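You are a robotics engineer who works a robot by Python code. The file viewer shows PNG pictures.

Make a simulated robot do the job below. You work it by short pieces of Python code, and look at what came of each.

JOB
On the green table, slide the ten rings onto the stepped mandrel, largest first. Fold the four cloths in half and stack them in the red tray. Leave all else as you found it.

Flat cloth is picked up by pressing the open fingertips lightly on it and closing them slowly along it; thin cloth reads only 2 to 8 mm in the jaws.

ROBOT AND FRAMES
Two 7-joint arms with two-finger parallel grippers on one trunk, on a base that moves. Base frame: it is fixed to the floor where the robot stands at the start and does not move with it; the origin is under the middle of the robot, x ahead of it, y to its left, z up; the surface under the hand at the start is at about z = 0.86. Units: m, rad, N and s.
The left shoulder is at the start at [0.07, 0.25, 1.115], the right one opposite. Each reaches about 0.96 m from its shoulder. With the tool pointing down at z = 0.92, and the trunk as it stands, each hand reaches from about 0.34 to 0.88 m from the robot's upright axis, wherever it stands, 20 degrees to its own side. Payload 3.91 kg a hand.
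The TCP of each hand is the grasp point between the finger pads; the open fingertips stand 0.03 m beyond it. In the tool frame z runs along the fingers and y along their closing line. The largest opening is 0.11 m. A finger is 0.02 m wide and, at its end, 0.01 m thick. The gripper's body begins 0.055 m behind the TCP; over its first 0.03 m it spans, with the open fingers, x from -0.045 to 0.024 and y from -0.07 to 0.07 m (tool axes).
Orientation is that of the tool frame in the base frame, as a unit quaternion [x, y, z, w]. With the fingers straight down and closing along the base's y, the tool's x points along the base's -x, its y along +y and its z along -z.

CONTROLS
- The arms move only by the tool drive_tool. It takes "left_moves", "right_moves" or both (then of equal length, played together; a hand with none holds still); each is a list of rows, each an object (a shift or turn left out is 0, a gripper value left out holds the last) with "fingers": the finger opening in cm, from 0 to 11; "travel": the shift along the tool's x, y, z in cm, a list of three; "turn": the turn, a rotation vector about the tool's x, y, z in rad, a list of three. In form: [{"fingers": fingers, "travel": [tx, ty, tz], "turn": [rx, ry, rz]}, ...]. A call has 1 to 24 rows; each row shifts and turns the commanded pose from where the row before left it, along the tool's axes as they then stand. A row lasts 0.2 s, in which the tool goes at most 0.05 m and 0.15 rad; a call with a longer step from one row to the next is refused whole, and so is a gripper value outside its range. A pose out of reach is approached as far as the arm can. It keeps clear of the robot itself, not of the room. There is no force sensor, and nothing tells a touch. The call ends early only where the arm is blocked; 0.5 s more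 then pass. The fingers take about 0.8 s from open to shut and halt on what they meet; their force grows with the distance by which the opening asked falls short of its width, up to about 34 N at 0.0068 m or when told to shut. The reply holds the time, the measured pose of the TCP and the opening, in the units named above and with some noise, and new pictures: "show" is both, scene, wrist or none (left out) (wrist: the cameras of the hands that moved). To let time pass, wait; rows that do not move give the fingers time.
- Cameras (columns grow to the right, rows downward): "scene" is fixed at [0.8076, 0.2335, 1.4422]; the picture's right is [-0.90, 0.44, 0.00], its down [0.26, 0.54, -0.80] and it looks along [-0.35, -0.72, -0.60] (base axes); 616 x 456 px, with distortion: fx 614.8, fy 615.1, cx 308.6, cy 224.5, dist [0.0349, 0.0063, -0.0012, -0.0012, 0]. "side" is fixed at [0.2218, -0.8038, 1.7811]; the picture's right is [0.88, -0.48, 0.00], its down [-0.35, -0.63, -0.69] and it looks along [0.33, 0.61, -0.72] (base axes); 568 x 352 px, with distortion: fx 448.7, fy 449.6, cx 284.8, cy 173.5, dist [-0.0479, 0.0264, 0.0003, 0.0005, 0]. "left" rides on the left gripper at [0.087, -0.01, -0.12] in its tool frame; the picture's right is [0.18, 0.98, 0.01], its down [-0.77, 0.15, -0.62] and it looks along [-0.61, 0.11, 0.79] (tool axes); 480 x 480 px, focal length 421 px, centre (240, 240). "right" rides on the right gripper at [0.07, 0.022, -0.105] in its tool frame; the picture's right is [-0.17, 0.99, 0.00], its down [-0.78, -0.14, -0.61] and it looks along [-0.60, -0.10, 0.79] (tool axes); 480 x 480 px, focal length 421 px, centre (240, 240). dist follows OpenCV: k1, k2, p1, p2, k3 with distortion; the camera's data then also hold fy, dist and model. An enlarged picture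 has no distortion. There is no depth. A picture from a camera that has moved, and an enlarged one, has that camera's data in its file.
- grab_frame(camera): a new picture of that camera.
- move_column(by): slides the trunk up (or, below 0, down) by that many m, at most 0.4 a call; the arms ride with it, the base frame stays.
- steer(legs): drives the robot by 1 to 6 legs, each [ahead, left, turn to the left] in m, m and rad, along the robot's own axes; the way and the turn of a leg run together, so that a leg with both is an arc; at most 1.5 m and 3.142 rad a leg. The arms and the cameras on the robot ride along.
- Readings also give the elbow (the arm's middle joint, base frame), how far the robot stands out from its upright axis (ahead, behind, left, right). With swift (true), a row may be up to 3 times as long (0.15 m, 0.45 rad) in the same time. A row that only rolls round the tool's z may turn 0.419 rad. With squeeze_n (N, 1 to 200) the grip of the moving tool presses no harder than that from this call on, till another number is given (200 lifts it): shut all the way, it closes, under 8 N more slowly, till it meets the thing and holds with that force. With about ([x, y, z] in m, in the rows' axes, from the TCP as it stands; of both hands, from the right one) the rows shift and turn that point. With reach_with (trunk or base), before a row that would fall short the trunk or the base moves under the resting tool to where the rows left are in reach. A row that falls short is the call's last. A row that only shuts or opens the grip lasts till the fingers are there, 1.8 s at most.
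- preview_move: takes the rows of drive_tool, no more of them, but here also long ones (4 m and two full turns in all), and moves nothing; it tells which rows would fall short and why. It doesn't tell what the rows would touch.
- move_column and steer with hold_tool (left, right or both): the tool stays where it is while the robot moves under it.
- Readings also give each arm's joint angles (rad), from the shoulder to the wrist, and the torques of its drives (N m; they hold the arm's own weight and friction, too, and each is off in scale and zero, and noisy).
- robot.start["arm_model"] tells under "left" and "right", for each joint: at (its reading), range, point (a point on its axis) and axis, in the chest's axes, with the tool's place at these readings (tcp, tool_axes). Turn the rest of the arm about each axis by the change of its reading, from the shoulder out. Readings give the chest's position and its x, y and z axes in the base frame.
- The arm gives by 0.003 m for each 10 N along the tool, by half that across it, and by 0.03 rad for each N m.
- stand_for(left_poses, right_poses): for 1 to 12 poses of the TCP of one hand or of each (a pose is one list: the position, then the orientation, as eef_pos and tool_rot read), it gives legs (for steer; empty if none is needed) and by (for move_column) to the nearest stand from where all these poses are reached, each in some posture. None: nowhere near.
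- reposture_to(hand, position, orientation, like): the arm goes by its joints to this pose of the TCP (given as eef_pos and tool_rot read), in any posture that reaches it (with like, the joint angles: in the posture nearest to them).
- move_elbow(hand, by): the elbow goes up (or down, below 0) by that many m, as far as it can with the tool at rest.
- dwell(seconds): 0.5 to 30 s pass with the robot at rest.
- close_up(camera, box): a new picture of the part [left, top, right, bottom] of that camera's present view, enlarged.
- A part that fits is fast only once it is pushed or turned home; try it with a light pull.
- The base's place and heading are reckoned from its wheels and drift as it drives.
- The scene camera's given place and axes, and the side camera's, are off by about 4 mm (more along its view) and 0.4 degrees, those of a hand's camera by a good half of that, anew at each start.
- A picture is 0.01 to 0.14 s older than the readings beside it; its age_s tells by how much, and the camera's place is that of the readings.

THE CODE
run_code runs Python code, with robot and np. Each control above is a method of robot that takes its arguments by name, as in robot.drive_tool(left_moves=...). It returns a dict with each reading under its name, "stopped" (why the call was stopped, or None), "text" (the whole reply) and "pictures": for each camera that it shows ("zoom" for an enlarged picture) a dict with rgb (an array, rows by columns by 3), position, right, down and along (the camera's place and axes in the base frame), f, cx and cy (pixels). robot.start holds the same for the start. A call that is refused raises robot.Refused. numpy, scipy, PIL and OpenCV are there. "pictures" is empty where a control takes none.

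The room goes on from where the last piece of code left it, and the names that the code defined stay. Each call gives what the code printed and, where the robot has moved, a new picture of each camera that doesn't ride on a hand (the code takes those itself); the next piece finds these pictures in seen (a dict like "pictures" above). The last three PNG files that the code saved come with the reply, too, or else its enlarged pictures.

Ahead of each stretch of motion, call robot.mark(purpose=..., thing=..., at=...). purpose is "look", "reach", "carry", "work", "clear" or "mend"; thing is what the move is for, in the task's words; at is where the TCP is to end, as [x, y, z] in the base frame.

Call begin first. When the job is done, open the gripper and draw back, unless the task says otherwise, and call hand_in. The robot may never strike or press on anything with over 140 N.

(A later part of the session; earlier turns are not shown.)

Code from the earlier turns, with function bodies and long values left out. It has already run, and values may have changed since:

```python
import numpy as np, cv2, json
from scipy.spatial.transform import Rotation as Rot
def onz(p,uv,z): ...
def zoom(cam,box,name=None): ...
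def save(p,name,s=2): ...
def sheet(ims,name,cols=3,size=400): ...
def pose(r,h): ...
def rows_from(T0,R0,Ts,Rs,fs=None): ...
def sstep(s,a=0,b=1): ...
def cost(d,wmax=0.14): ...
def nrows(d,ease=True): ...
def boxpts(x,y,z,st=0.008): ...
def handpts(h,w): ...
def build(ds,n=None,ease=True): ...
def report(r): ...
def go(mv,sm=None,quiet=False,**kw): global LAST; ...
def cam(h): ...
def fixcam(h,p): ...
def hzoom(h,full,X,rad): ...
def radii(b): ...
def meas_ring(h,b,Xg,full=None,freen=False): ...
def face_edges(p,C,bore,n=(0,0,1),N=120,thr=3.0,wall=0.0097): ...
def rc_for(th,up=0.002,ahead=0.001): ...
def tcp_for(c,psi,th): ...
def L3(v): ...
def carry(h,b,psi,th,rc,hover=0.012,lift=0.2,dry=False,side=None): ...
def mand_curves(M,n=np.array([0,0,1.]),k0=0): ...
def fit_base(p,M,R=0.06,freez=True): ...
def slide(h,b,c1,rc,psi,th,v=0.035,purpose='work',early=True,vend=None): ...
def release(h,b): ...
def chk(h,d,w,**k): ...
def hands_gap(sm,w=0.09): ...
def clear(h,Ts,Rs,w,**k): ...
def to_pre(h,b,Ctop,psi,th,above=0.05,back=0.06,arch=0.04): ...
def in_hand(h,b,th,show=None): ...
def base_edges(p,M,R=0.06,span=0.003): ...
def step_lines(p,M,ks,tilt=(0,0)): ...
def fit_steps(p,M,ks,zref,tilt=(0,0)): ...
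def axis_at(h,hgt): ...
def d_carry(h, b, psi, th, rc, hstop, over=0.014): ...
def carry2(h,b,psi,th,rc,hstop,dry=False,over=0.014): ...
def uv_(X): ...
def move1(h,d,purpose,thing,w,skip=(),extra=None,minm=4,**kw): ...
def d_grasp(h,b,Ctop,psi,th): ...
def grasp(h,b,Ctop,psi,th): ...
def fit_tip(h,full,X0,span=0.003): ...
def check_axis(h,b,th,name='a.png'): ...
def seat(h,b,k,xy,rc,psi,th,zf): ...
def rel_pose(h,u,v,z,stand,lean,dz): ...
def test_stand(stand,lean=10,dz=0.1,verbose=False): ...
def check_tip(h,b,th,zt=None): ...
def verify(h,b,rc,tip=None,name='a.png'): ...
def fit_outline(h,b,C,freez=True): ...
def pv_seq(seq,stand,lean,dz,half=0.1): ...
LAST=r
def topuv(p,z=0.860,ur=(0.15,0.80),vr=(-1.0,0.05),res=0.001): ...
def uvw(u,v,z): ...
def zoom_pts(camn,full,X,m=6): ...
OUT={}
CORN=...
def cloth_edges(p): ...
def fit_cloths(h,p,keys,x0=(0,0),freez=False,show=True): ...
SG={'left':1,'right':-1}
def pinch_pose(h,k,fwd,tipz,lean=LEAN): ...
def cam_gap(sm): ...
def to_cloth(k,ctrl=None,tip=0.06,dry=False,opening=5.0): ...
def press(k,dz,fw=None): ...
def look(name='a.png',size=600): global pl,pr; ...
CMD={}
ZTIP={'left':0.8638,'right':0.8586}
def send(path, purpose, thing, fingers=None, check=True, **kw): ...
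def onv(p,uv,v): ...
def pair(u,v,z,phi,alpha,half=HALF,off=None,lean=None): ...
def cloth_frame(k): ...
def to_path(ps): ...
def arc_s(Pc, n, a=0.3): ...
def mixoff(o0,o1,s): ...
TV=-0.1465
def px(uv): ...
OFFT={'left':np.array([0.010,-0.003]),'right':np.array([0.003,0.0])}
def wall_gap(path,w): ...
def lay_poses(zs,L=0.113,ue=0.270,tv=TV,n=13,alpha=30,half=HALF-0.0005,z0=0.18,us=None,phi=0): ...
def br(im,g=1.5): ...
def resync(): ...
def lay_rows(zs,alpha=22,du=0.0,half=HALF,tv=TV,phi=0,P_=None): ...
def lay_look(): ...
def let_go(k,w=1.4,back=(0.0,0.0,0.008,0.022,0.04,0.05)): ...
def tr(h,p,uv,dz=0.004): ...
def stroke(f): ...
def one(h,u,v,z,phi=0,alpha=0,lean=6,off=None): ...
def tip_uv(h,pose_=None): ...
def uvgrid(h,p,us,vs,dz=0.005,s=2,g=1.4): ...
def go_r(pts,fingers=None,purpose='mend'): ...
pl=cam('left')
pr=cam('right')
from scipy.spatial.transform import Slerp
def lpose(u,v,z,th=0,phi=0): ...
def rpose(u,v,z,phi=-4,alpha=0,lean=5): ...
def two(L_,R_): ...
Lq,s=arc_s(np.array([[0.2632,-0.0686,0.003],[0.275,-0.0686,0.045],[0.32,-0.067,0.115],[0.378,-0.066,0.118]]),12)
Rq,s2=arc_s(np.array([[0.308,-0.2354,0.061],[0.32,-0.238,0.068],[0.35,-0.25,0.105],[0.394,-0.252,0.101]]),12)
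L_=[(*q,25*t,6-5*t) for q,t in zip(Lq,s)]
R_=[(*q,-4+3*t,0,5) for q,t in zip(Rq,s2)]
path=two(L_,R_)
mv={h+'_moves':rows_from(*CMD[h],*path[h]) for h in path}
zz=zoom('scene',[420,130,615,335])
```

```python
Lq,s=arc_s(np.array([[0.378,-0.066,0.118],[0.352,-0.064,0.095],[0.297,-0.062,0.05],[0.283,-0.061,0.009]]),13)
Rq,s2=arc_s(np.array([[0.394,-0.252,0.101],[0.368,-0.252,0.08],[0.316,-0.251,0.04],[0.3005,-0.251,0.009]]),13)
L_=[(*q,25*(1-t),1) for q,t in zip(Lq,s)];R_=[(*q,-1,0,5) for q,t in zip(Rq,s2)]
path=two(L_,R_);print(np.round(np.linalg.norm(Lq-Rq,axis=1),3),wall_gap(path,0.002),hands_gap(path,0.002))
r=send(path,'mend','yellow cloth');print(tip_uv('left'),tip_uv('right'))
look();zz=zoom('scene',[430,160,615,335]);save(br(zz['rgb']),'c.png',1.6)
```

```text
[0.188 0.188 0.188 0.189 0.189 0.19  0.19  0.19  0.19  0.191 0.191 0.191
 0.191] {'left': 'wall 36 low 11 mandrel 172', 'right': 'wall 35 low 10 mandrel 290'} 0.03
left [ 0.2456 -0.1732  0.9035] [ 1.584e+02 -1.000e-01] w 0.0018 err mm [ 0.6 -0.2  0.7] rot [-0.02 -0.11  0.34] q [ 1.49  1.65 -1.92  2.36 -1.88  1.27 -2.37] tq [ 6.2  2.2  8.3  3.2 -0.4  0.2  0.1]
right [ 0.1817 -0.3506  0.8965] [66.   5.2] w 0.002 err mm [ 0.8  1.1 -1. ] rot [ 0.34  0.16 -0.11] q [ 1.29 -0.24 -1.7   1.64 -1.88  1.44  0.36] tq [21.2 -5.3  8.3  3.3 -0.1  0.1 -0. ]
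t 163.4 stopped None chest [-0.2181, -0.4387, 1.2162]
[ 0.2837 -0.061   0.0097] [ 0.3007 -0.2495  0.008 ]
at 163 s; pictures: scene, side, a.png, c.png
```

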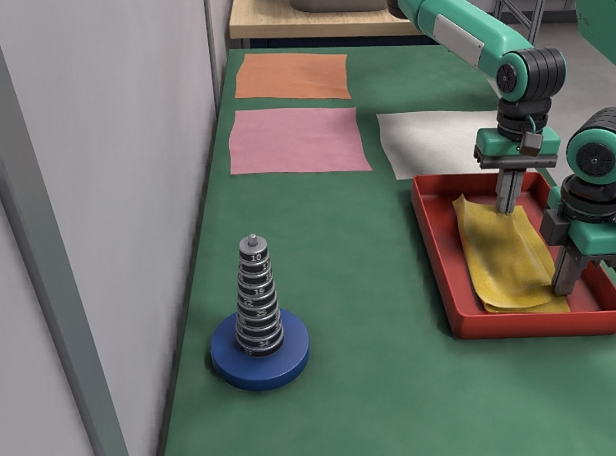

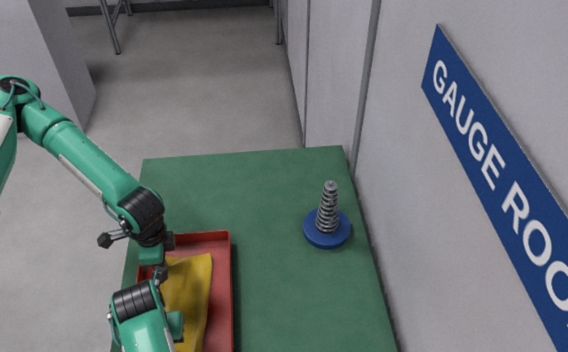

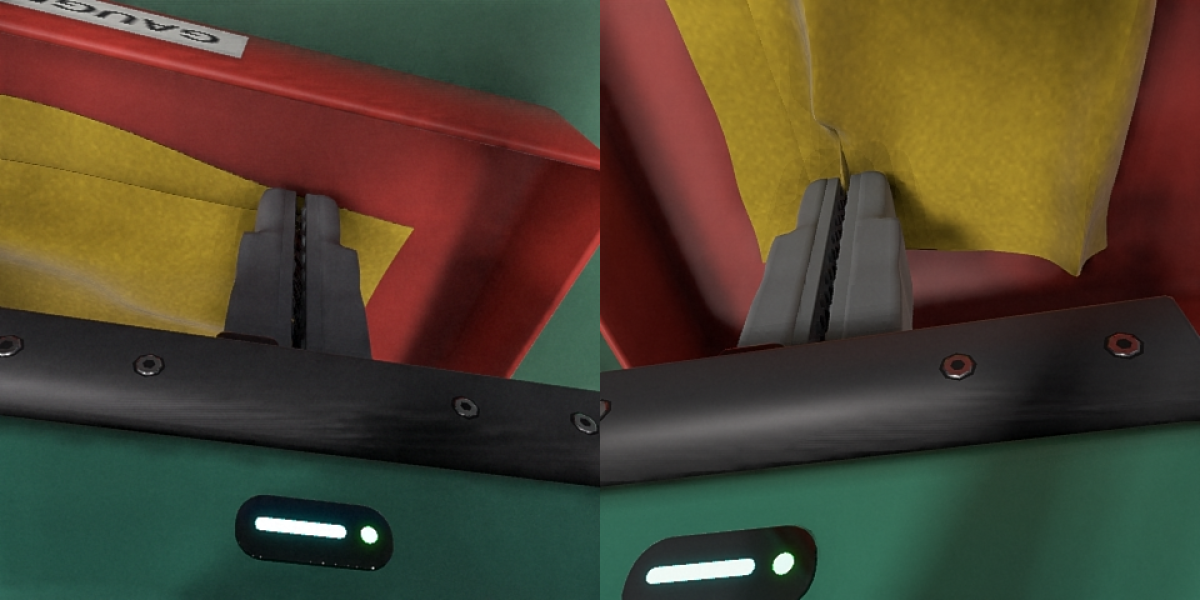

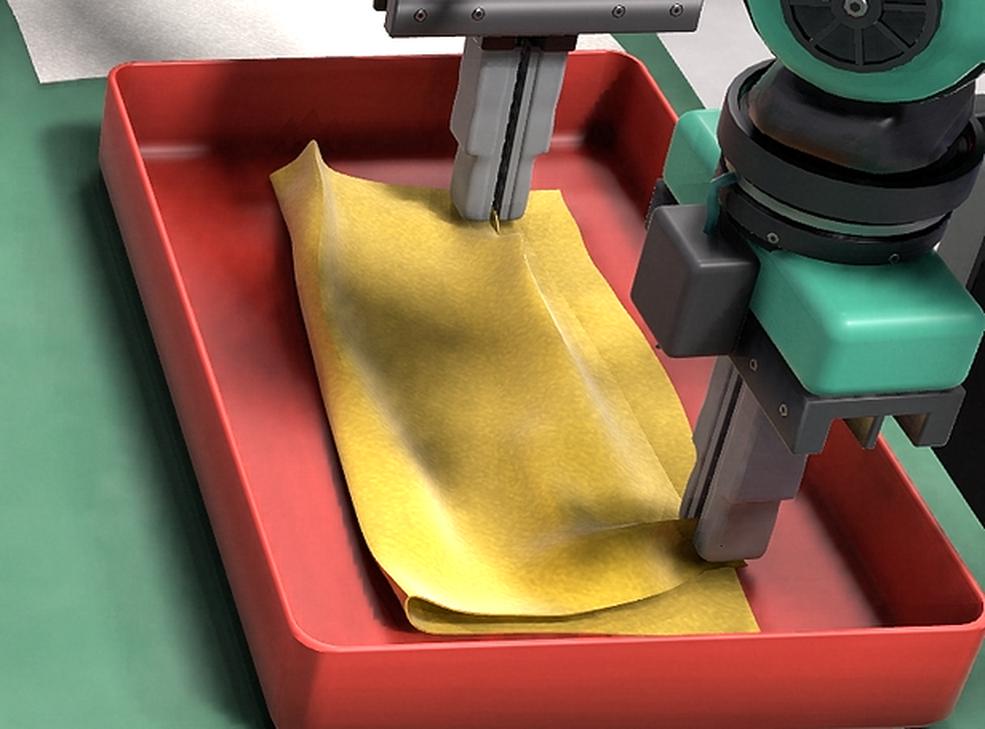

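```python
L_=[(0.280,-0.061,0.008,0,1),(0.280,-0.061,0.008,0,1),(0.280,-0.060,0.008,0,1),(0.280,-0.059,0.010,0,1),(0.281,-0.059,0.02,0,1),(0.283,-0.060,0.04,0,1),(0.287,-0.062,0.06,0,1),(0.29,-0.064,0.07,0,1)]
R_=[(0.2985,-0.251,0.009,-1,0,5),(0.2985,-0.251,0.009,-1,0,5),(0.297,-0.251,0.009,-1,0,5),(0.296,-0.251,0.011,-1,0,5),(0.296,-0.251,0.021,-1,0,5),(0.297,-0.252,0.04,-1,0,5),(0.299,-0.255,0.06,-1,0,5),(0.30,-0.258,0.07,-1,0,5)]
path=two(L_,R_);print(wall_gap(path,0.03),hands_gap(path,0.03))
r=send(path,'clear','yellow cloth',fingers=[0,0.8,1.6,2.4,3.0,3.0,3.0,3.0]);print(tip_uv('left'),tip_uv('right'))
look();zz=zoom('scene',[430,160,615,335]);save(br(zz['rgb']),'c.png',1.6)
```

```text
{'left': 'wall 32 low 10 mandrel 311', 'right': 'wall 29 low 10 mandrel 360'} 0.034
left [ 0.2507 -0.1784  0.9641] [158.4   0.2] w 0.0301 err mm [0.4 0.1 0.3] rot [0.25 0.07 0.34] q [ 1.64  1.68 -1.84  2.4  -1.73  1.44 -2.39] tq [ 5.3 -1.2  8.3  1.9 -0.4 -0.   0. ]
right [ 0.1787 -0.3578  0.9569] [66.   5.1] w 0.0297 err mm [ 1.   0.2 -1.6] rot [ 0.18  0.2  -0.11] q [ 1.37 -0.22 -1.61  1.71 -1.79  1.52  0.38] tq [21.  -4.6  8.5  2.  -0.1  0.1  0. ]
t 165.7 stopped None chest [-0.2179, -0.439, 1.2149]
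[ 0.2903 -0.0637  0.0703] [ 0.3008 -0.2574  0.0684]
at 166 s; pictures: scene, side, a.png, c.png
```

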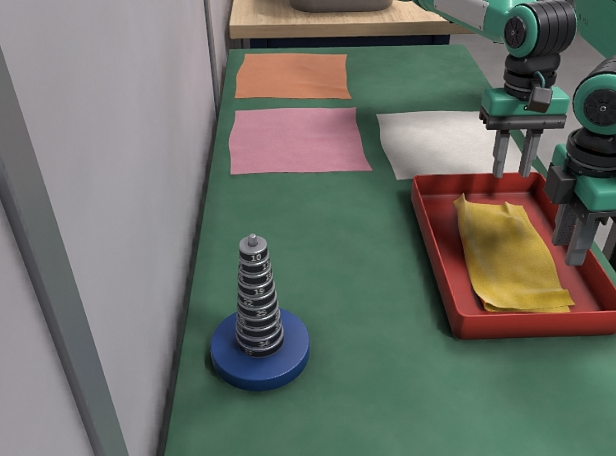

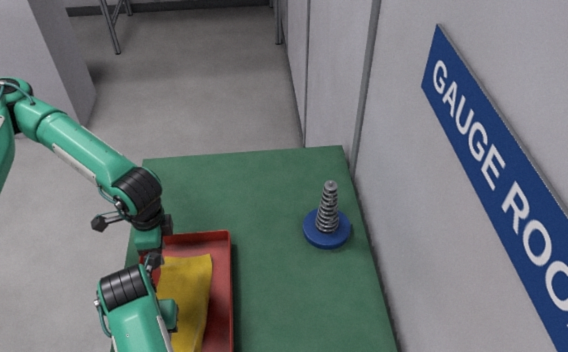

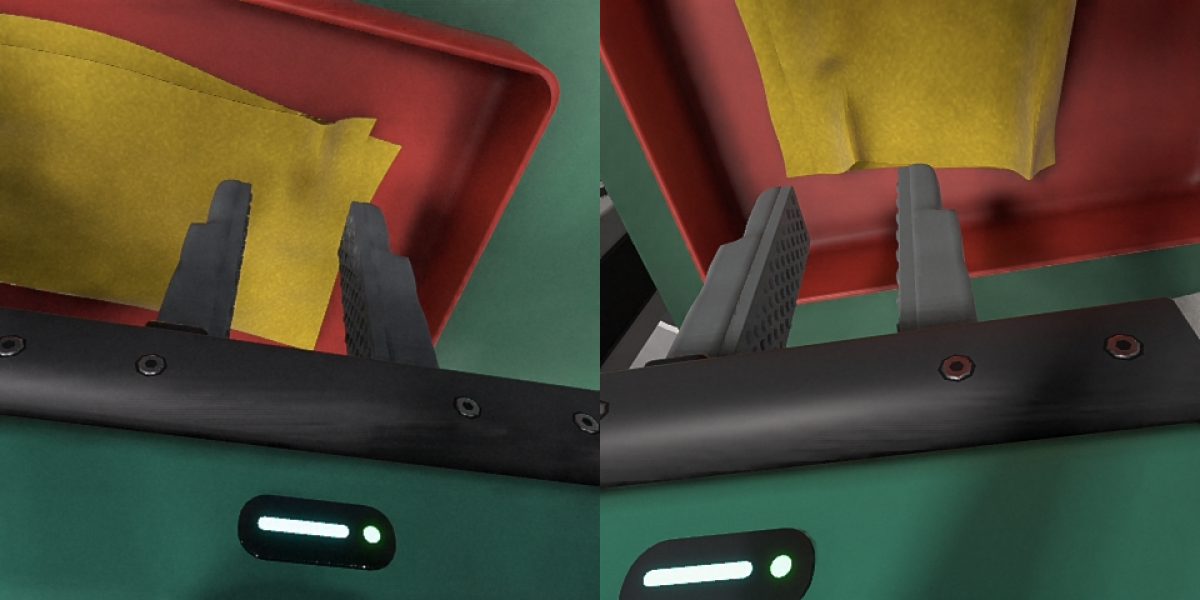

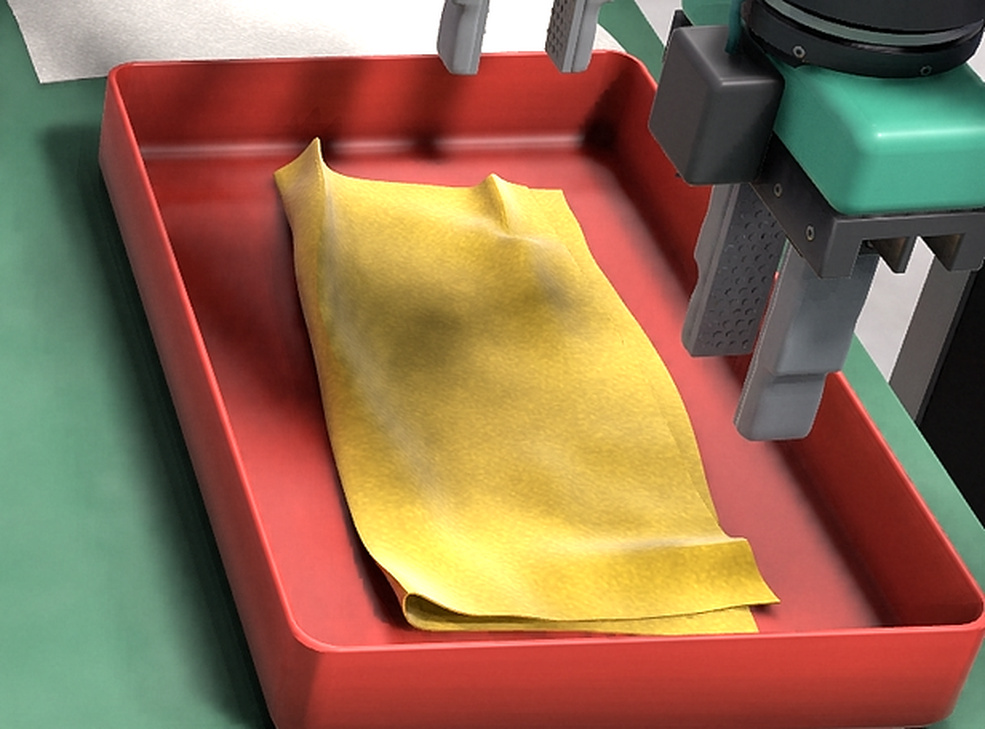

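```python
print('L',tr('left',pl,[(375,119),(401,147),(310,349),(0,283),(0,14),(0,44)],0.006))
print('R',tr('right',pr,[(187,178),(205,174),(455,163),(475,0),(135,0),(168,0)],0.005))
for k in CORN: print(k,np.round(CORN[k],4).tolist(),np.round(cloth_frame(k),4))
H2=0.106
def edge_pt(k,sig,h,half=H2):
    # point of the gripped edge (sig +1: near edge, -1: far edge) in front of hand h, scene frame
    u0,v0,ph=cloth_frame(k);du=np.array([np.cos(np.radians(ph)),np.sin(np.radians(ph))]);dv=np.array([-du[1],du[0]])
    Q=OUT[k]-[u0,v0];a=Q@du;b=Q@dv;e=a*-sig>0.10
    cs=(CORN[k]-[u0,v0]);cs=cs[cs@du*-sig>0];mid=(cs@dv).mean()
    m=e&(np.abs(b-mid-SG[h]*half)<0.006);return np.array([u0,v0])+np.median(a[m])*du+(mid+SG[h]*half)*dv,ph
for k,sig in(('white',-1),('white',1),('pink',1),('orange',1)):
    print(k,sig,[np.round(edge_pt(k,sig,h)[0],4) for h in('left','right')])
def chain(wps):
    path=to_path(wps);mv={h+'_moves':rows_from(*CMD[h],*path[h]) for h in path};return robot.preview_move(**mv)['text']
def P2(u,v,z,phi=0,al=0): return pair(u,v,z,phi,al,H2,OFFT)
for al in(0,-20,-35):
    print(al,chain([P2(0.36,-0.2,0.09),P2(0.42,-0.4,0.09),P2(0.43,-0.486,0),P2(0.41,-0.486,0.15,0,al/2),P2(0.41,-0.47,0.28,0,al),P2(0.41,-0.3,0.29,0,al),P2(0.41,TV,0.28,0,al),P2(0.41,TV,0.23,0,al),P2(0.27,TV,0.105,0,0),P2(0.37,TV,0.02)]))
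```

```text
L [[0.273, -0.0353], [0.2821, -0.0212], [0.4037, -0.0339], [0.3914, -0.1972], [0.264, -0.1799], [0.2745, -0.1813]]
R [[0.2641, -0.2652], [0.272, -0.265], [0.3736, -0.2795], [0.3824, -0.2224], [0.2661, -0.1998], [0.2774, -0.202]]
white [[0.4525, -0.3603], [0.4545, -0.6083], [0.202, -0.6118], [0.2005, -0.362]] [ 0.3284 -0.4856  0.4028]
pink [[0.7417, -0.3943], [0.7437, -0.6388], [0.4922, -0.6423], [0.4902, -0.3928]] [ 0.618  -0.517   0.4639]
yellow [[0.4599, -0.6896], [0.4399, -0.9396], [0.1894, -0.9166], [0.2084, -0.6711]] [ 0.3254 -0.8042 -4.5004]
orange [[0.7474, -0.6988], [0.7314, -0.9453], [0.4814, -0.9293], [0.4969, -0.6828]] [ 0.6153 -0.814  -3.6559]
white -1 [array([ 0.4535, -0.3783]), array([ 0.4535, -0.5903])]
white 1 [array([ 0.2022, -0.3809]), array([ 0.204 , -0.5929])]
pink 1 [array([ 0.4937, -0.4115]), array([ 0.4942, -0.6235])]
orange 1 [array([ 0.4987, -0.7004]), array([ 0.4844, -0.912 ])]
0 every row is in reach
-20 every row is in reach
-35 every row is in reach
at 166 s; pictures: scene, side
```

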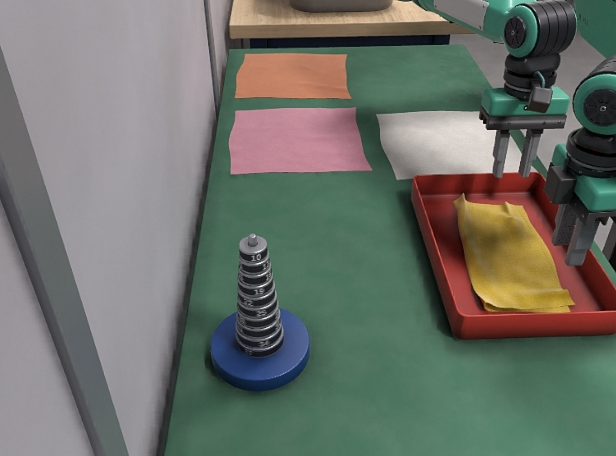

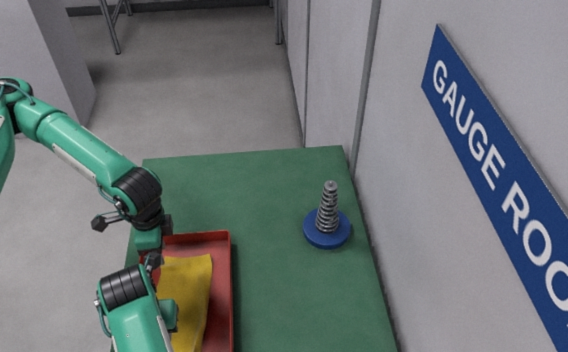

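```python
OFFW={'left':np.array([0.0105,-0.004]),'right':np.array([0.0055,-0.0003])}
def hp(h,u,v,z,phi=0,alpha=0,lean=6,off=None): return one(h,u,v,z,phi,alpha,lean,off or OFFT)
def glide(goals,ctrl,n,rs=(0.0,1.0),a=0.3):
    # tips along Beziers from the commanded pose to goals[h]=(T,R); ctrl[h]=inner control points (base frame, tips)
    path={}
    for h,(G,RG) in goals.items():
        T0,R0_=CMD[h];Q,s=arc_s(np.array([T0+0.03*R0_[:,2]]+list(ctrl[h])+[G+0.03*RG[:,2]]),n,a)
        sl=Slerp([0,1],Rot.from_matrix([R0_,RG]));t=np.clip(((np.arange(n)+1)/n-rs[0])/(rs[1]-rs[0]),0,1);t=0.7*t+0.3*sstep(t)
        Rs=[sl(x).as_matrix() for x in t];path[h]=([q-0.03*m[:,2] for q,m in zip(Q,Rs)],Rs)
    return path
def tipw(h,u,v,z,off=None): o=(off or OFFT)[h];return uvw(u+o[0],v+o[1],ZTIP[h]+z)
def steps(path): return {h:(round(max(np.linalg.norm(np.diff(np.array([CMD[h][0]]+list(path[h][0])),axis=0),axis=1)),3),round(max(Rot.from_matrix(a.T@b).magnitude() for a,b in zip([CMD[h][1]]+list(path[h][1]),path[h][1])),3)) for h in path}
G={};ct={}
for h in('left','right'):
    e,ph=edge_pt('white',-1,h);G[h]=hp(h,e[0]-0.024,e[1],0.03,ph,0,6,OFFW)
ct['left']=[tipw('left',0.39,-0.13,0.085),tipw('left',0.43,-0.37,0.11)]
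ct['right']=[tipw('right',0.39,-0.36,0.085),tipw('right',0.43,-0.585,0.11)]
path=glide(G,ct,16,(0.05,0.95));print(steps(path),wall_gap(path,0.03),hands_gap(path,0.03),cam_gap(path).min())
r=send(path,'reach','white cloth');look()
```

```text
{'left': (np.float64(0.031), 0.125), 'right': (np.float64(0.032), 0.002)} {'left': 'wall 31 low 31 mandrel 279', 'right': 'wall 29 low 31 mandrel 362'} 0.035 0.077
left [ 0.2601 -0.5204  0.9223] [-112.1    5.7] w 0.0301 err mm [ 2.4  0.1 -1.3] rot [0.4  0.07 0.37] q [ 1.52  0.67 -1.8   2.06 -1.72  1.26 -0.16] tq [21.1  1.5  9.9  2.  -0.4 -0.1  0.1]
right [ 0.1698 -0.7145  0.9165] [67.7  6.4] w 0.0297 err mm [ 0.1  1.7 -1.9] rot [0.49 0.26 0.15] q [ 1.32  0.67 -1.59  2.07 -1.81  1.4  -0.17] tq [23.   0.2  8.3  2.2 -0.1  0.   0.1]
t 170.1 stopped None chest [-0.2174, -0.4423, 1.2159]
at 170 s; pictures: scene, side, a.png
```

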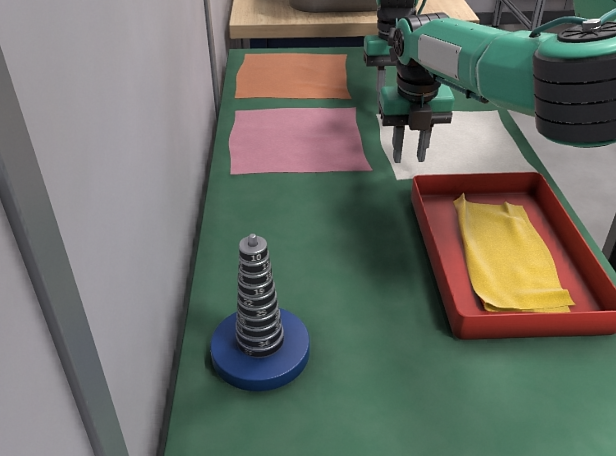

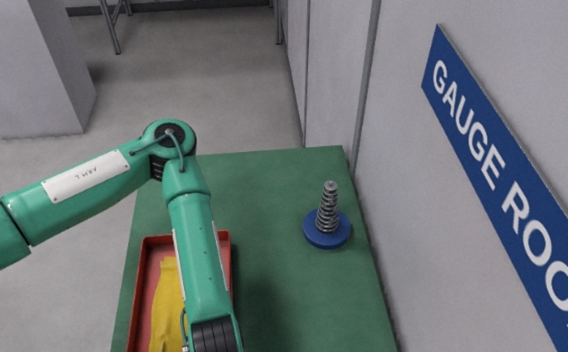

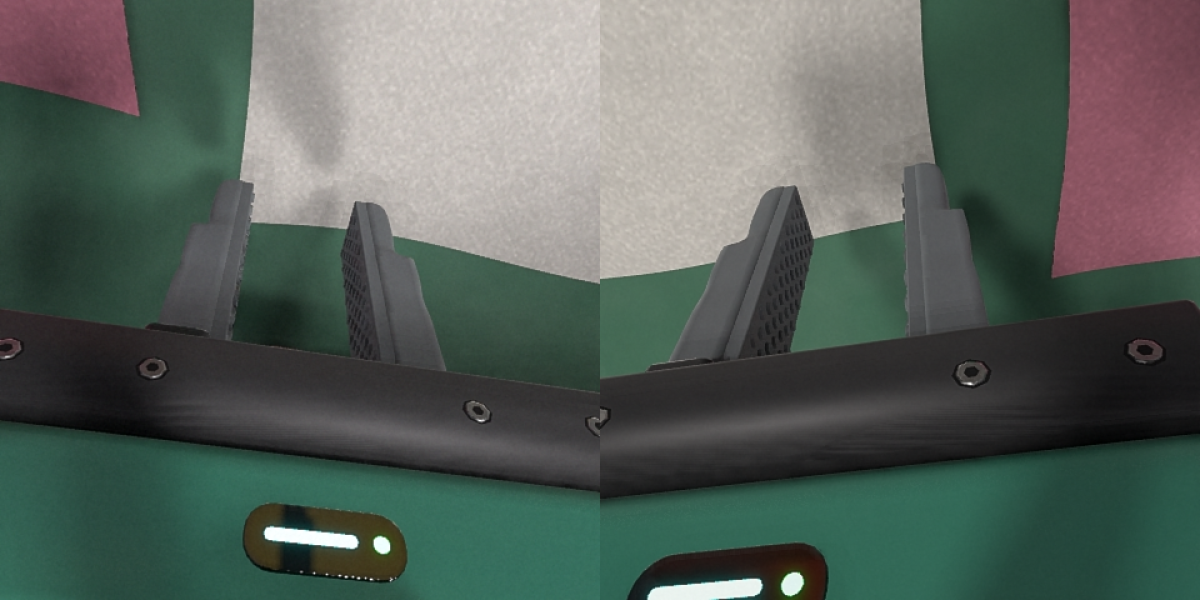

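```python
look()
def trw(h,p,uv,dz=-0.001): return uv_(onz(p,px(uv),ZTIP[h]+dz)).round(4).tolist()
def tipt(h,cmd=False):
    T,Rm=CMD[h] if cmd else pose(LAST,h);tip=T+0.03*Rm[:,2];return np.r_[uv_(tip)[0],tip[2]-ZTIP[h]].round(4)
print('L edge',trw('left',pl,[(253,20),(249,90),(240,175),(255,223),(330,228),(138,116)]),tipt('left'),tipt('left',1))
print('R edge',trw('right',pr,[(321,20),(325,100),(333,162),(300,222),(215,237),(453,277)]),tipt('right'),tipt('right',1))
ims=[]
FWk={}
for h,p in(('left',pl),('right',pr)):
    FWk[h],x,im=fit_cloths(h,p,['white','pink'],OFFW[h]);ims.append(im)
    print(FWk[h](edge_pt('white',-1,h)[0]).round(4))
sheet(ims,'b.png',cols=2,size=600)
```

```text
L edge [[0.4664, -0.4324], [0.4647, -0.4117], [0.4638, -0.3823], [0.4557, -0.3647], [0.4271, -0.368], [0.5005, -0.3963]] [ 0.442  -0.3811  0.0286] [ 0.44   -0.3823  0.03  ]
R edge [[0.4594, -0.5457], [0.4574, -0.5681], [0.4573, -0.5882], [0.4428, -0.608], [0.4111, -0.609], [0.4964, -0.6391]] [ 0.4342 -0.5888  0.0281] [ 0.435  -0.5906  0.03  ]
left ['white', 'pink'] offset mm [ 5.2 -1.9] turn deg -3.22 dz mm 0.0 n 523 med 0.43
[ 0.4655 -0.3797]
right ['white', 'pink'] offset mm [4.2 1. ] turn deg -0.18 dz mm 0.0 n 402 med 0.30
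[ 0.4575 -0.5893]
at 170 s; pictures: a.png, b.png
```

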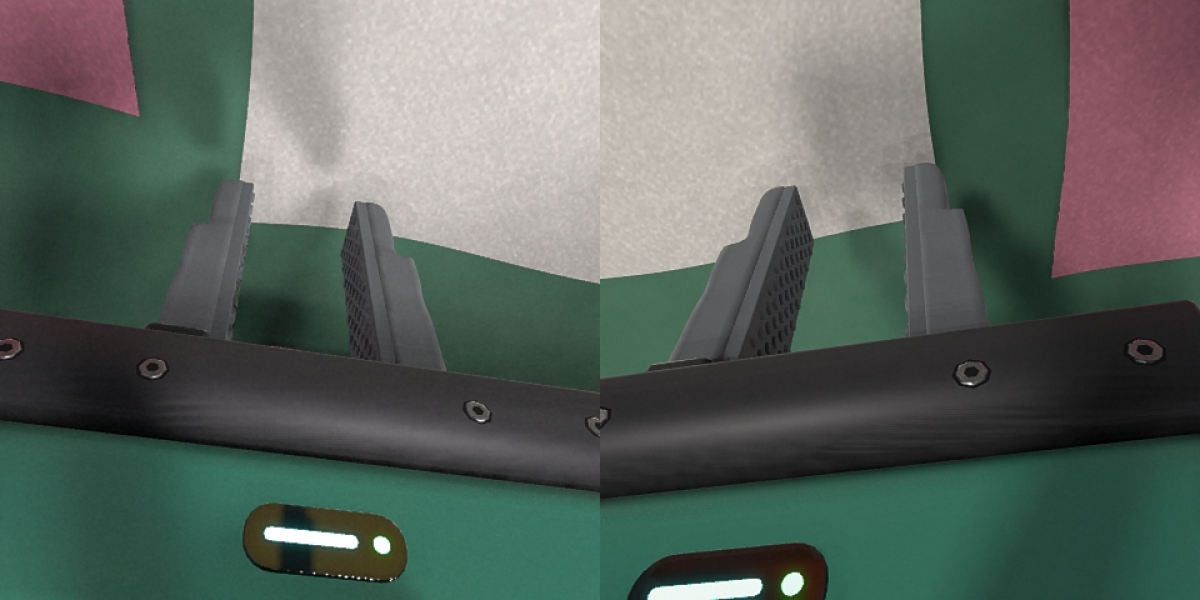

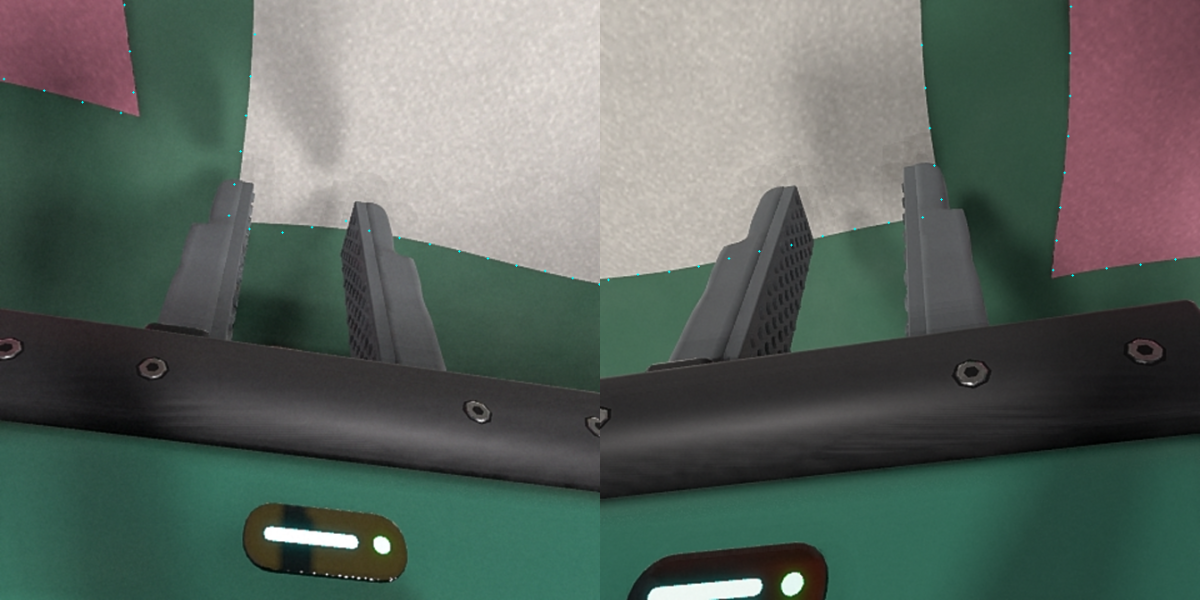

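```python
Z0={'left':np.zeros(2),'right':np.zeros(2)}
def hpt(h,u,v,z,phi=0,alpha=0,lean=6): return one(h,u,v,z,phi,alpha,lean,Z0)
def down(k,tg,phi,zs=(0.02,0.011,0.005,0.002),purpose='reach'):
    path={}
    for h,(u,v,z) in tg.items():
        c=tipt(h,1);ps=[hpt(h,c[0]+(u-c[0])*min(1,(i+1)/2),c[1]+(v-c[1])*min(1,(i+1)/2),z+dz,phi) for i,dz in enumerate(list(zs)+[0])];path[h]=([p[0] for p in ps],[p[1] for p in ps])
    r=send(path,purpose,k+' cloth');print({h:(tipt(h).tolist(),'give %.1f'%((tipt(h)[2]-tg[h][2])*1e3)) for h in tg});return r
PH=cloth_frame('white')[2]
r=down('white',{'left':(0.4375,-0.3855,-0.0012),'right':(0.4335,-0.5906,-0.0008)},PH);look()
```

```text
left [ 0.2562 -0.5231  0.8939] [-112.2    5.7] w 0.0304 err mm [ 2.  -0.6  1.5] rot [ 0.27 -0.16  0.29] q [ 1.47  0.65 -1.83  2.04 -1.78  1.23 -0.14] tq [18.4  0.1  7.4  2.2 -0.2 -0.3  0. ]
right [ 0.1685 -0.7146  0.8882] [67.6  6.4] w 0.0297 err mm [0.2 1.  0.6] rot [0.46 0.1  0.15] q [ 1.27  0.67 -1.62  2.05 -1.86  1.37 -0.18] tq [18.1 -0.5  5.2  2.7 -0.1 -0.2 -0.1]
t 171.2 stopped None chest [-0.2184, -0.4419, 1.2163]
{'left': ([0.4396, -0.3852, 0.0002], 'give 1.4'), 'right': ([0.4331, -0.5894, -0.0002], 'give 0.6')}
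at 171 s; pictures: scene, side, a.png
```

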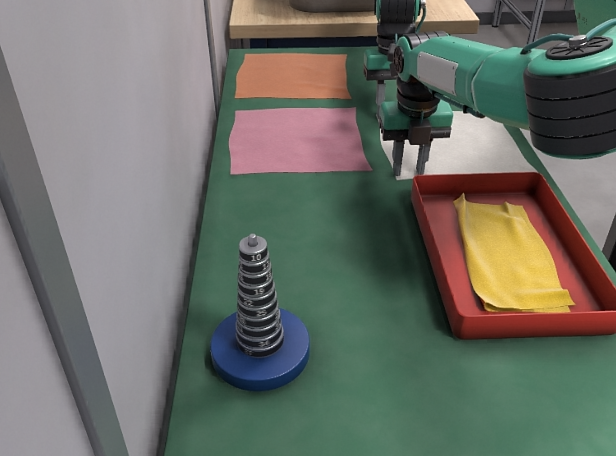

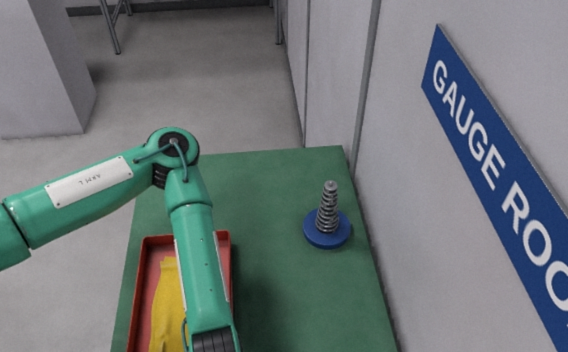

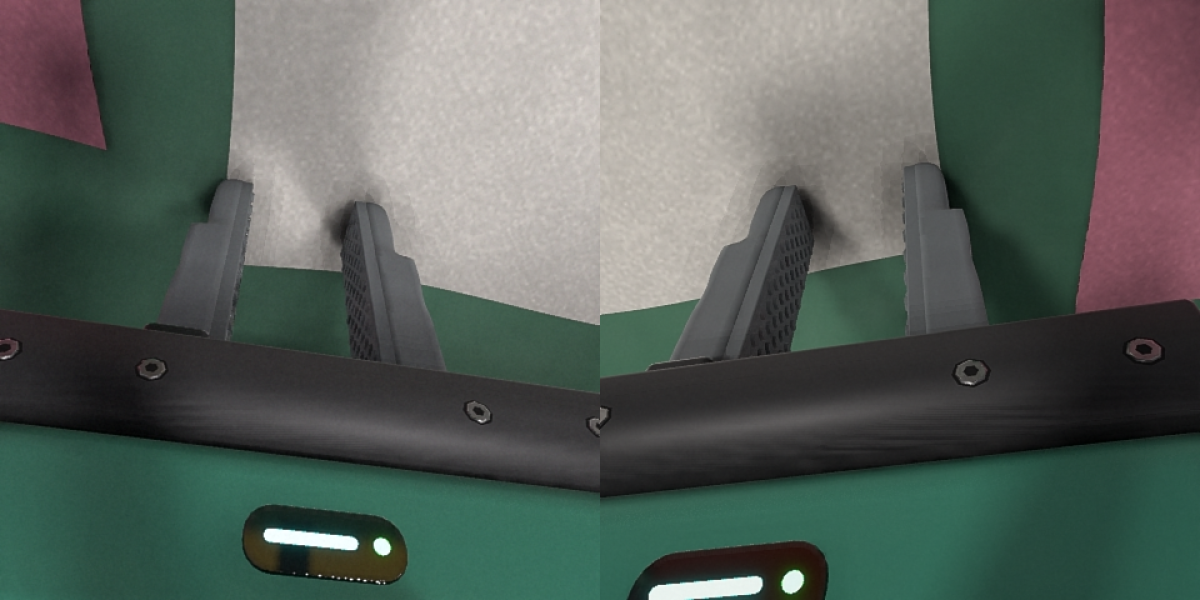

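```python
def pinch(k,ws=(2.6,2.2,1.8,1.4,1.0,0.6,0.0)):
    robot.mark(purpose='reach',thing=k+' cloth',at=L3(CMD['left'][0]))
    return go({h+'_moves':[{'fingers':w} for w in ws] for h in('left','right')})
r=pinch('white');look();zz=zoom('scene',[380,140,450,190]);save(br(zz['rgb']),'c.png',1.3)
```

```text
left [ 0.2564 -0.5235  0.8938] [-112.5    5.6] w 0.002  q [ 1.47  0.65 -1.83  2.04 -1.77  1.23 -0.15] tq [19.1  0.6  7.8  2.2 -0.4 -0.1  0.1]
right [ 0.1687 -0.7141  0.8882] [67.2  6.1] w 0.002  q [ 1.27  0.66 -1.62  2.05 -1.86  1.37 -0.17] tq [18.9 -0.2  5.1  2.2 -0.1 -0.1  0. ]
t 174.2 stopped None chest [-0.2187, -0.4419, 1.216]
at 174 s; pictures: scene, side, a.png, c.png
```

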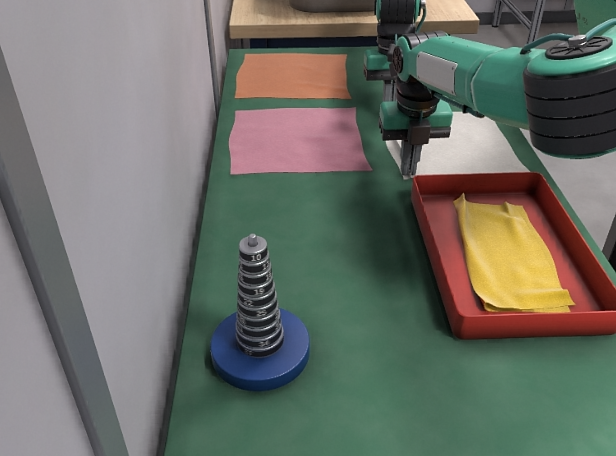

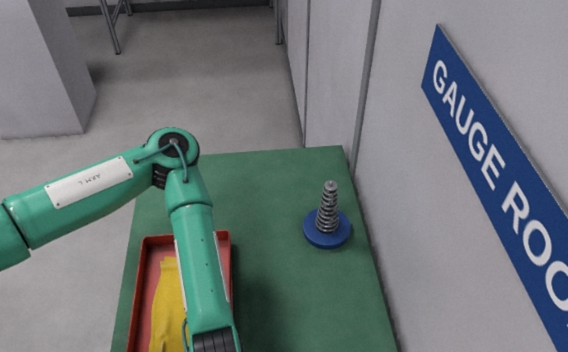

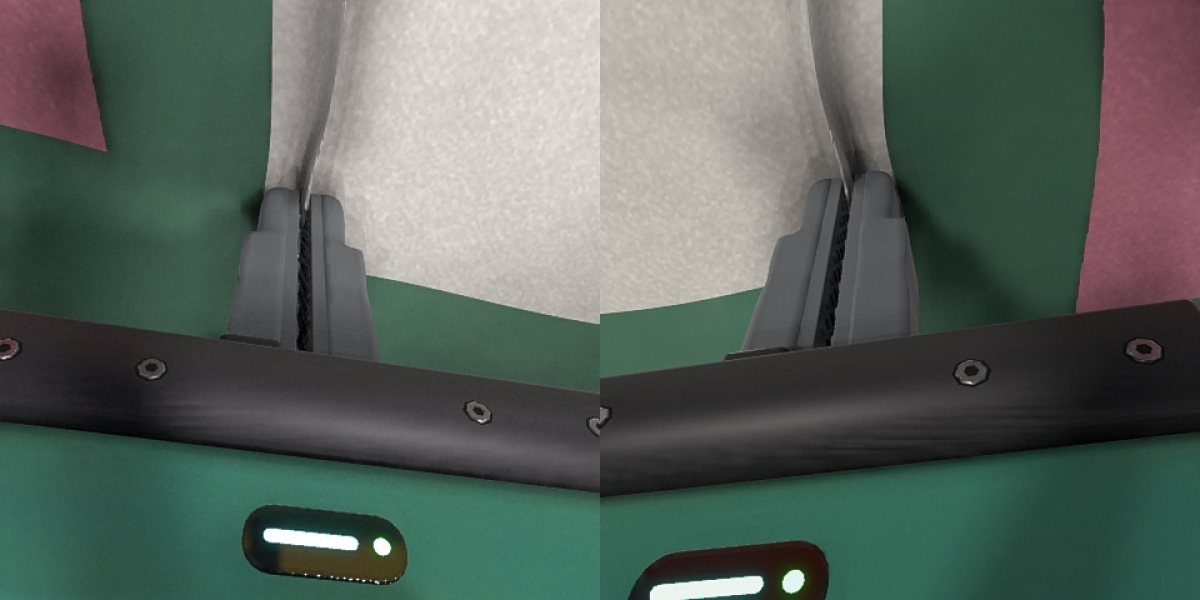

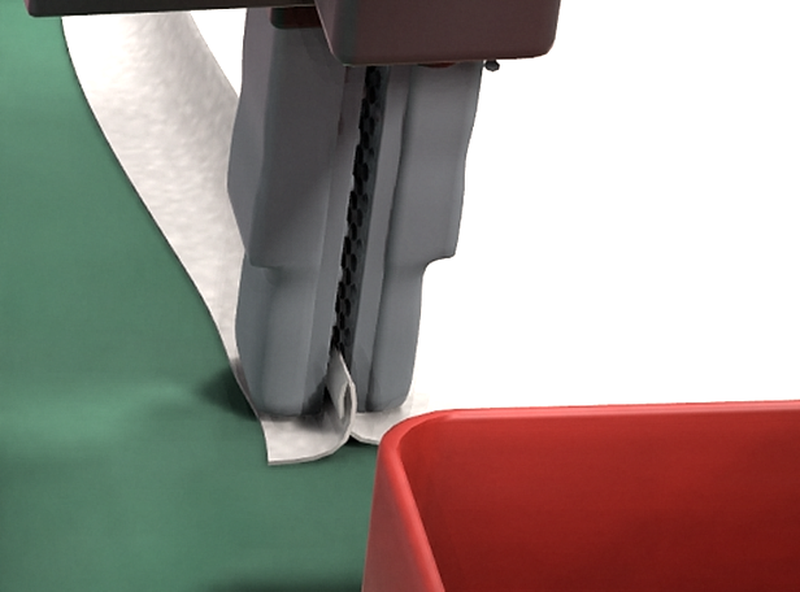

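```python
def carry_path(ctrl,n,half,phi0,phi1=0,off0=OFFW,a=0.22,al=0):
    # pair centre along a Bezier (scene frame); each hand's start error fades out on the way
    Q,s=arc_s(np.array(ctrl,float),n,a);p0=pair(*ctrl[0],phi0,0,half,off0)
    path={h:([],[]) for h in p0}
    for q,t in zip(Q,s):
        w=float(sstep(t,0.3,0.9));p=pair(*q,phi0+(phi1-phi0)*w,al*float(sstep(t,0.1,0.6)),half,mixoff(off0,OFFT,w))
        for h in p: path[h][0].append(p[h][0]+(CMD[h][0]-p0[h][0])*(1-float(sstep(t,0.0,0.4))));path[h][1].append(p[h][1])
    return path,Q
HW=0.103
ctrl=[[0.428,-0.4855,0],[0.41,-0.4855,0.17],[0.39,-0.51,0.36],[0.40,-0.40,0.32],[0.405,TV+0.01,0.32],[0.405,TV,0.245]]
path,Q=carry_path(ctrl,26,HW,PH);print(Q.round(3)[6:],steps(path),cam_gap(path).min())
sub={h:(path[h][0][1::2],path[h][1][1::2]) for h in path}
print(robot.preview_move(**{h+'_moves':rows_from(*CMD[h],*sub[h]) for h in sub})['text'])
```

```text
[[ 0.414 -0.486  0.132]
 [ 0.411 -0.484  0.161]
 [ 0.409 -0.48   0.189]
 [ 0.406 -0.473  0.217]
 [ 0.404 -0.462  0.244]
 [ 0.402 -0.446  0.267]
 [ 0.401 -0.424  0.286]
 [ 0.4   -0.398  0.298]
 [ 0.4   -0.37   0.305]
 [ 0.4   -0.341  0.309]
 [ 0.401 -0.312  0.31 ]
 [ 0.402 -0.283  0.308]
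 [ 0.402 -0.254  0.304]
 [ 0.403 -0.226  0.299]
 [ 0.404 -0.198  0.291]
 [ 0.404 -0.175  0.282]
 [ 0.405 -0.158  0.271]
 [ 0.405 -0.149  0.259]
 [ 0.405 -0.146  0.25 ]
 [ 0.405 -0.146  0.245]] {'left': (np.float64(0.029), 0.001), 'right': (np.float64(0.029), 0.001)} 0.072
every row is in reach
at 174 s; pictures: scene, side
```

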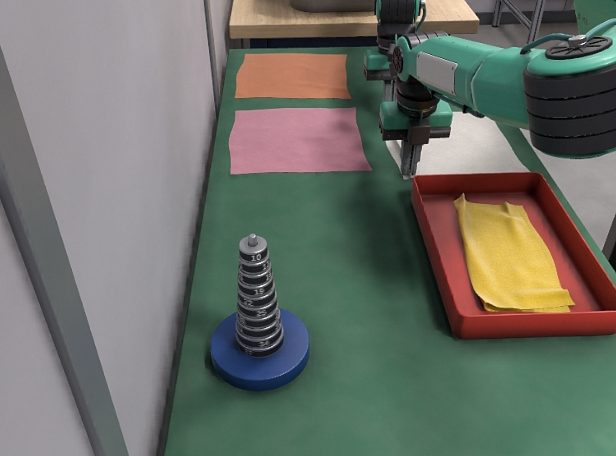

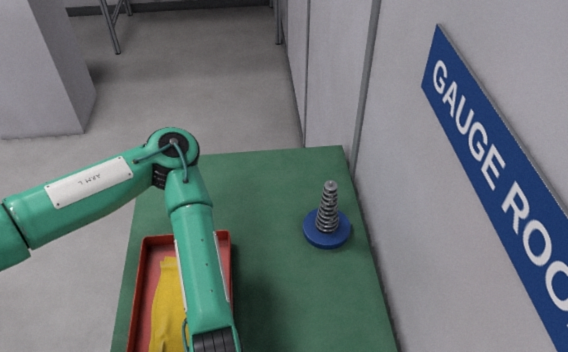

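```python
ctrl=[[0.428,-0.4855,0],[0.41,-0.4855,0.18],[0.39,-0.53,0.385],[0.40,-0.42,0.32],[0.403,TV+0.01,0.315],[0.403,TV,0.252]]
path,Q=carry_path(ctrl,24,HW,PH);print(Q.round(3)[8:13],steps(path))
r=send(path,'carry','white cloth');look();zz=zoom('scene',[340,60,615,345]);save(zz['rgb'],'c.png',1.6)
```

```text
[[ 0.407 -0.484  0.216]
 [ 0.404 -0.476  0.247]
 [ 0.402 -0.46   0.274]
 [ 0.4   -0.436  0.295]
 [ 0.4   -0.407  0.308]] {'left': (np.float64(0.032), 0.001), 'right': (np.float64(0.032), 0.001)}
left [ 0.3649 -0.201   1.1454] [-112.8    5.8] w 0.002 err mm [ 1.3 -0.3 -0.2] rot [0.23 0.07 0.11] q [ 1.78  1.44 -1.45  2.01 -1.32  1.79 -0.96] tq [11.5 -3.   9.9 -0.3 -0.2 -0.1  0.1]
right [ 0.2772 -0.391   1.1395] [67.1  6.3] w 0.002 err mm [ 1.5 -0.3 -0.9] rot [0.41 0.22 0.04] q [ 1.74 -0.19 -1.44  1.45 -1.42  1.57  0.1 ] tq [23.5  2.1  9.2 -0.7 -0.1 -0.   0. ]
t 179.9 stopped None chest [-0.2171, -0.4392, 1.2162]
at 180 s; pictures: scene, side, a.png, c.png
```

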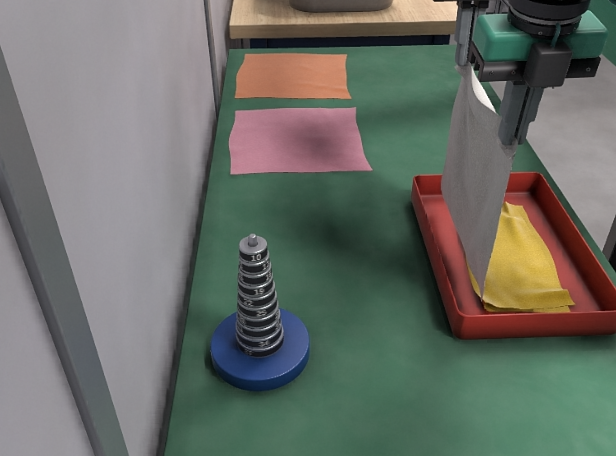

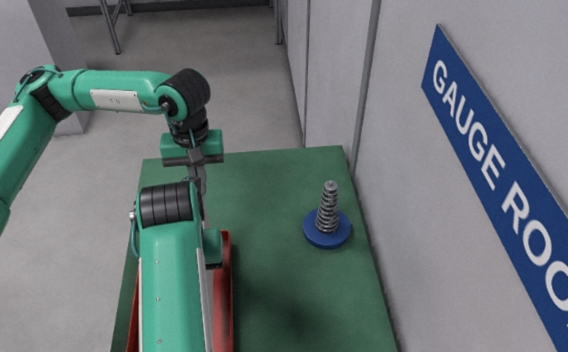

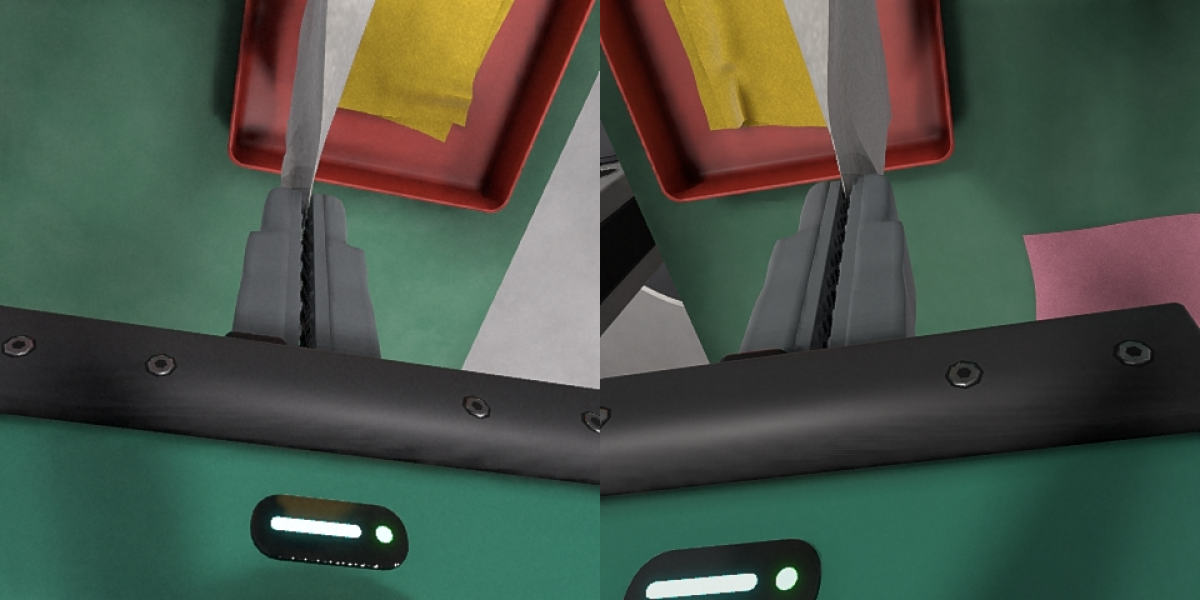

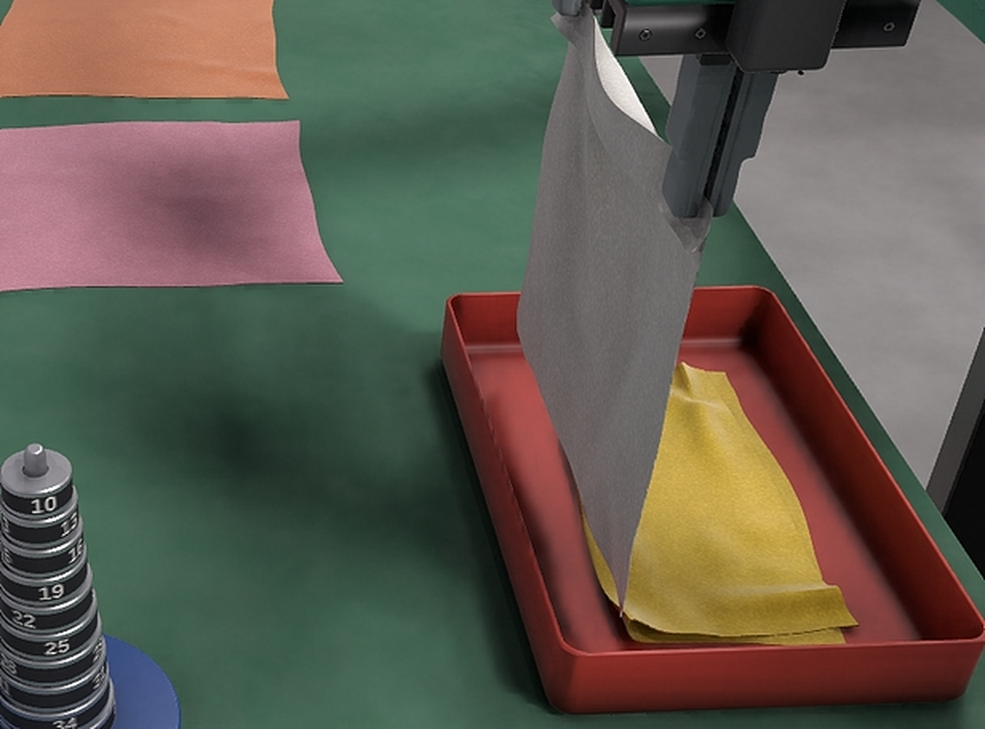

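```python
for q,v in(((622,617),-0.025),((519,335),-0.272)):
    for dv in(-0.005,0,0.005):
        X=onv(zz,np.array(q)/1.6,v+dv);X=np.ravel(X);print(np.round(uv_(X) if len(X)==3 else X,4),round(X[-1]-0.860,4))
```

```text
[0.4005 0.8862] 0.0262
[0.4028 0.8912] 0.0312
[0.405  0.8962] 0.0362
[0.3972 0.8903] 0.0303
[0.3988 0.8937] 0.0337
[0.4004 0.8972] 0.0372
at 180 s; pictures: none, as the robot has not moved
```

```python
def pair_path(ctrl,n,half,a=0.25,phi=0):
    Q,s=arc_s(np.array(ctrl,float),n,a);return to_path([pair(*q,phi,0,half,OFFT) for q in Q]),Q
path,Q=pair_path([[0.403,TV,0.252],[0.388,TV,0.231],[0.33,TV,0.176],[0.267,TV,0.113]],13,HW);print(Q.round(3)[:,[0,2]].tolist())
r=send(path,'work','white cloth');look();zz=zoom('scene',[400,130,615,345]);save(zz['rgb'],'c.png',1.6)
```

```text
[[0.4, 0.248], [0.394, 0.241], [0.383, 0.229], [0.37, 0.215], [0.356, 0.202], [0.343, 0.188], [0.329, 0.175], [0.316, 0.161], [0.302, 0.148], [0.289, 0.135], [0.277, 0.123], [0.27, 0.116], [0.267, 0.113]]
left [ 0.2394 -0.1491  1.0065] [-112.9    5.8] w 0.002 err mm [ 1.1 -1.4 -0.1] rot [0.22 0.06 0.02] q [ 1.65  1.83 -1.7   2.39 -1.54  1.49 -1.02] tq [ 2.5 -1.   8.6  1.2 -0.3 -0.1  0.1]
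right [ 0.1508 -0.3374  1.0012] [67.2  6.3] w 0.002 err mm [ 0.4  0.4 -0.2] rot [0.38 0.06 0.13] q [ 1.6  -0.27 -1.66  1.77 -1.61  1.37  0.48] tq [20.8 -0.4  8.9  0.4 -0.2  0.1 -0. ]
t 183.7 stopped None chest [-0.2181, -0.4387, 1.2163]
at 184 s; pictures: scene, side, a.png, c.png
```

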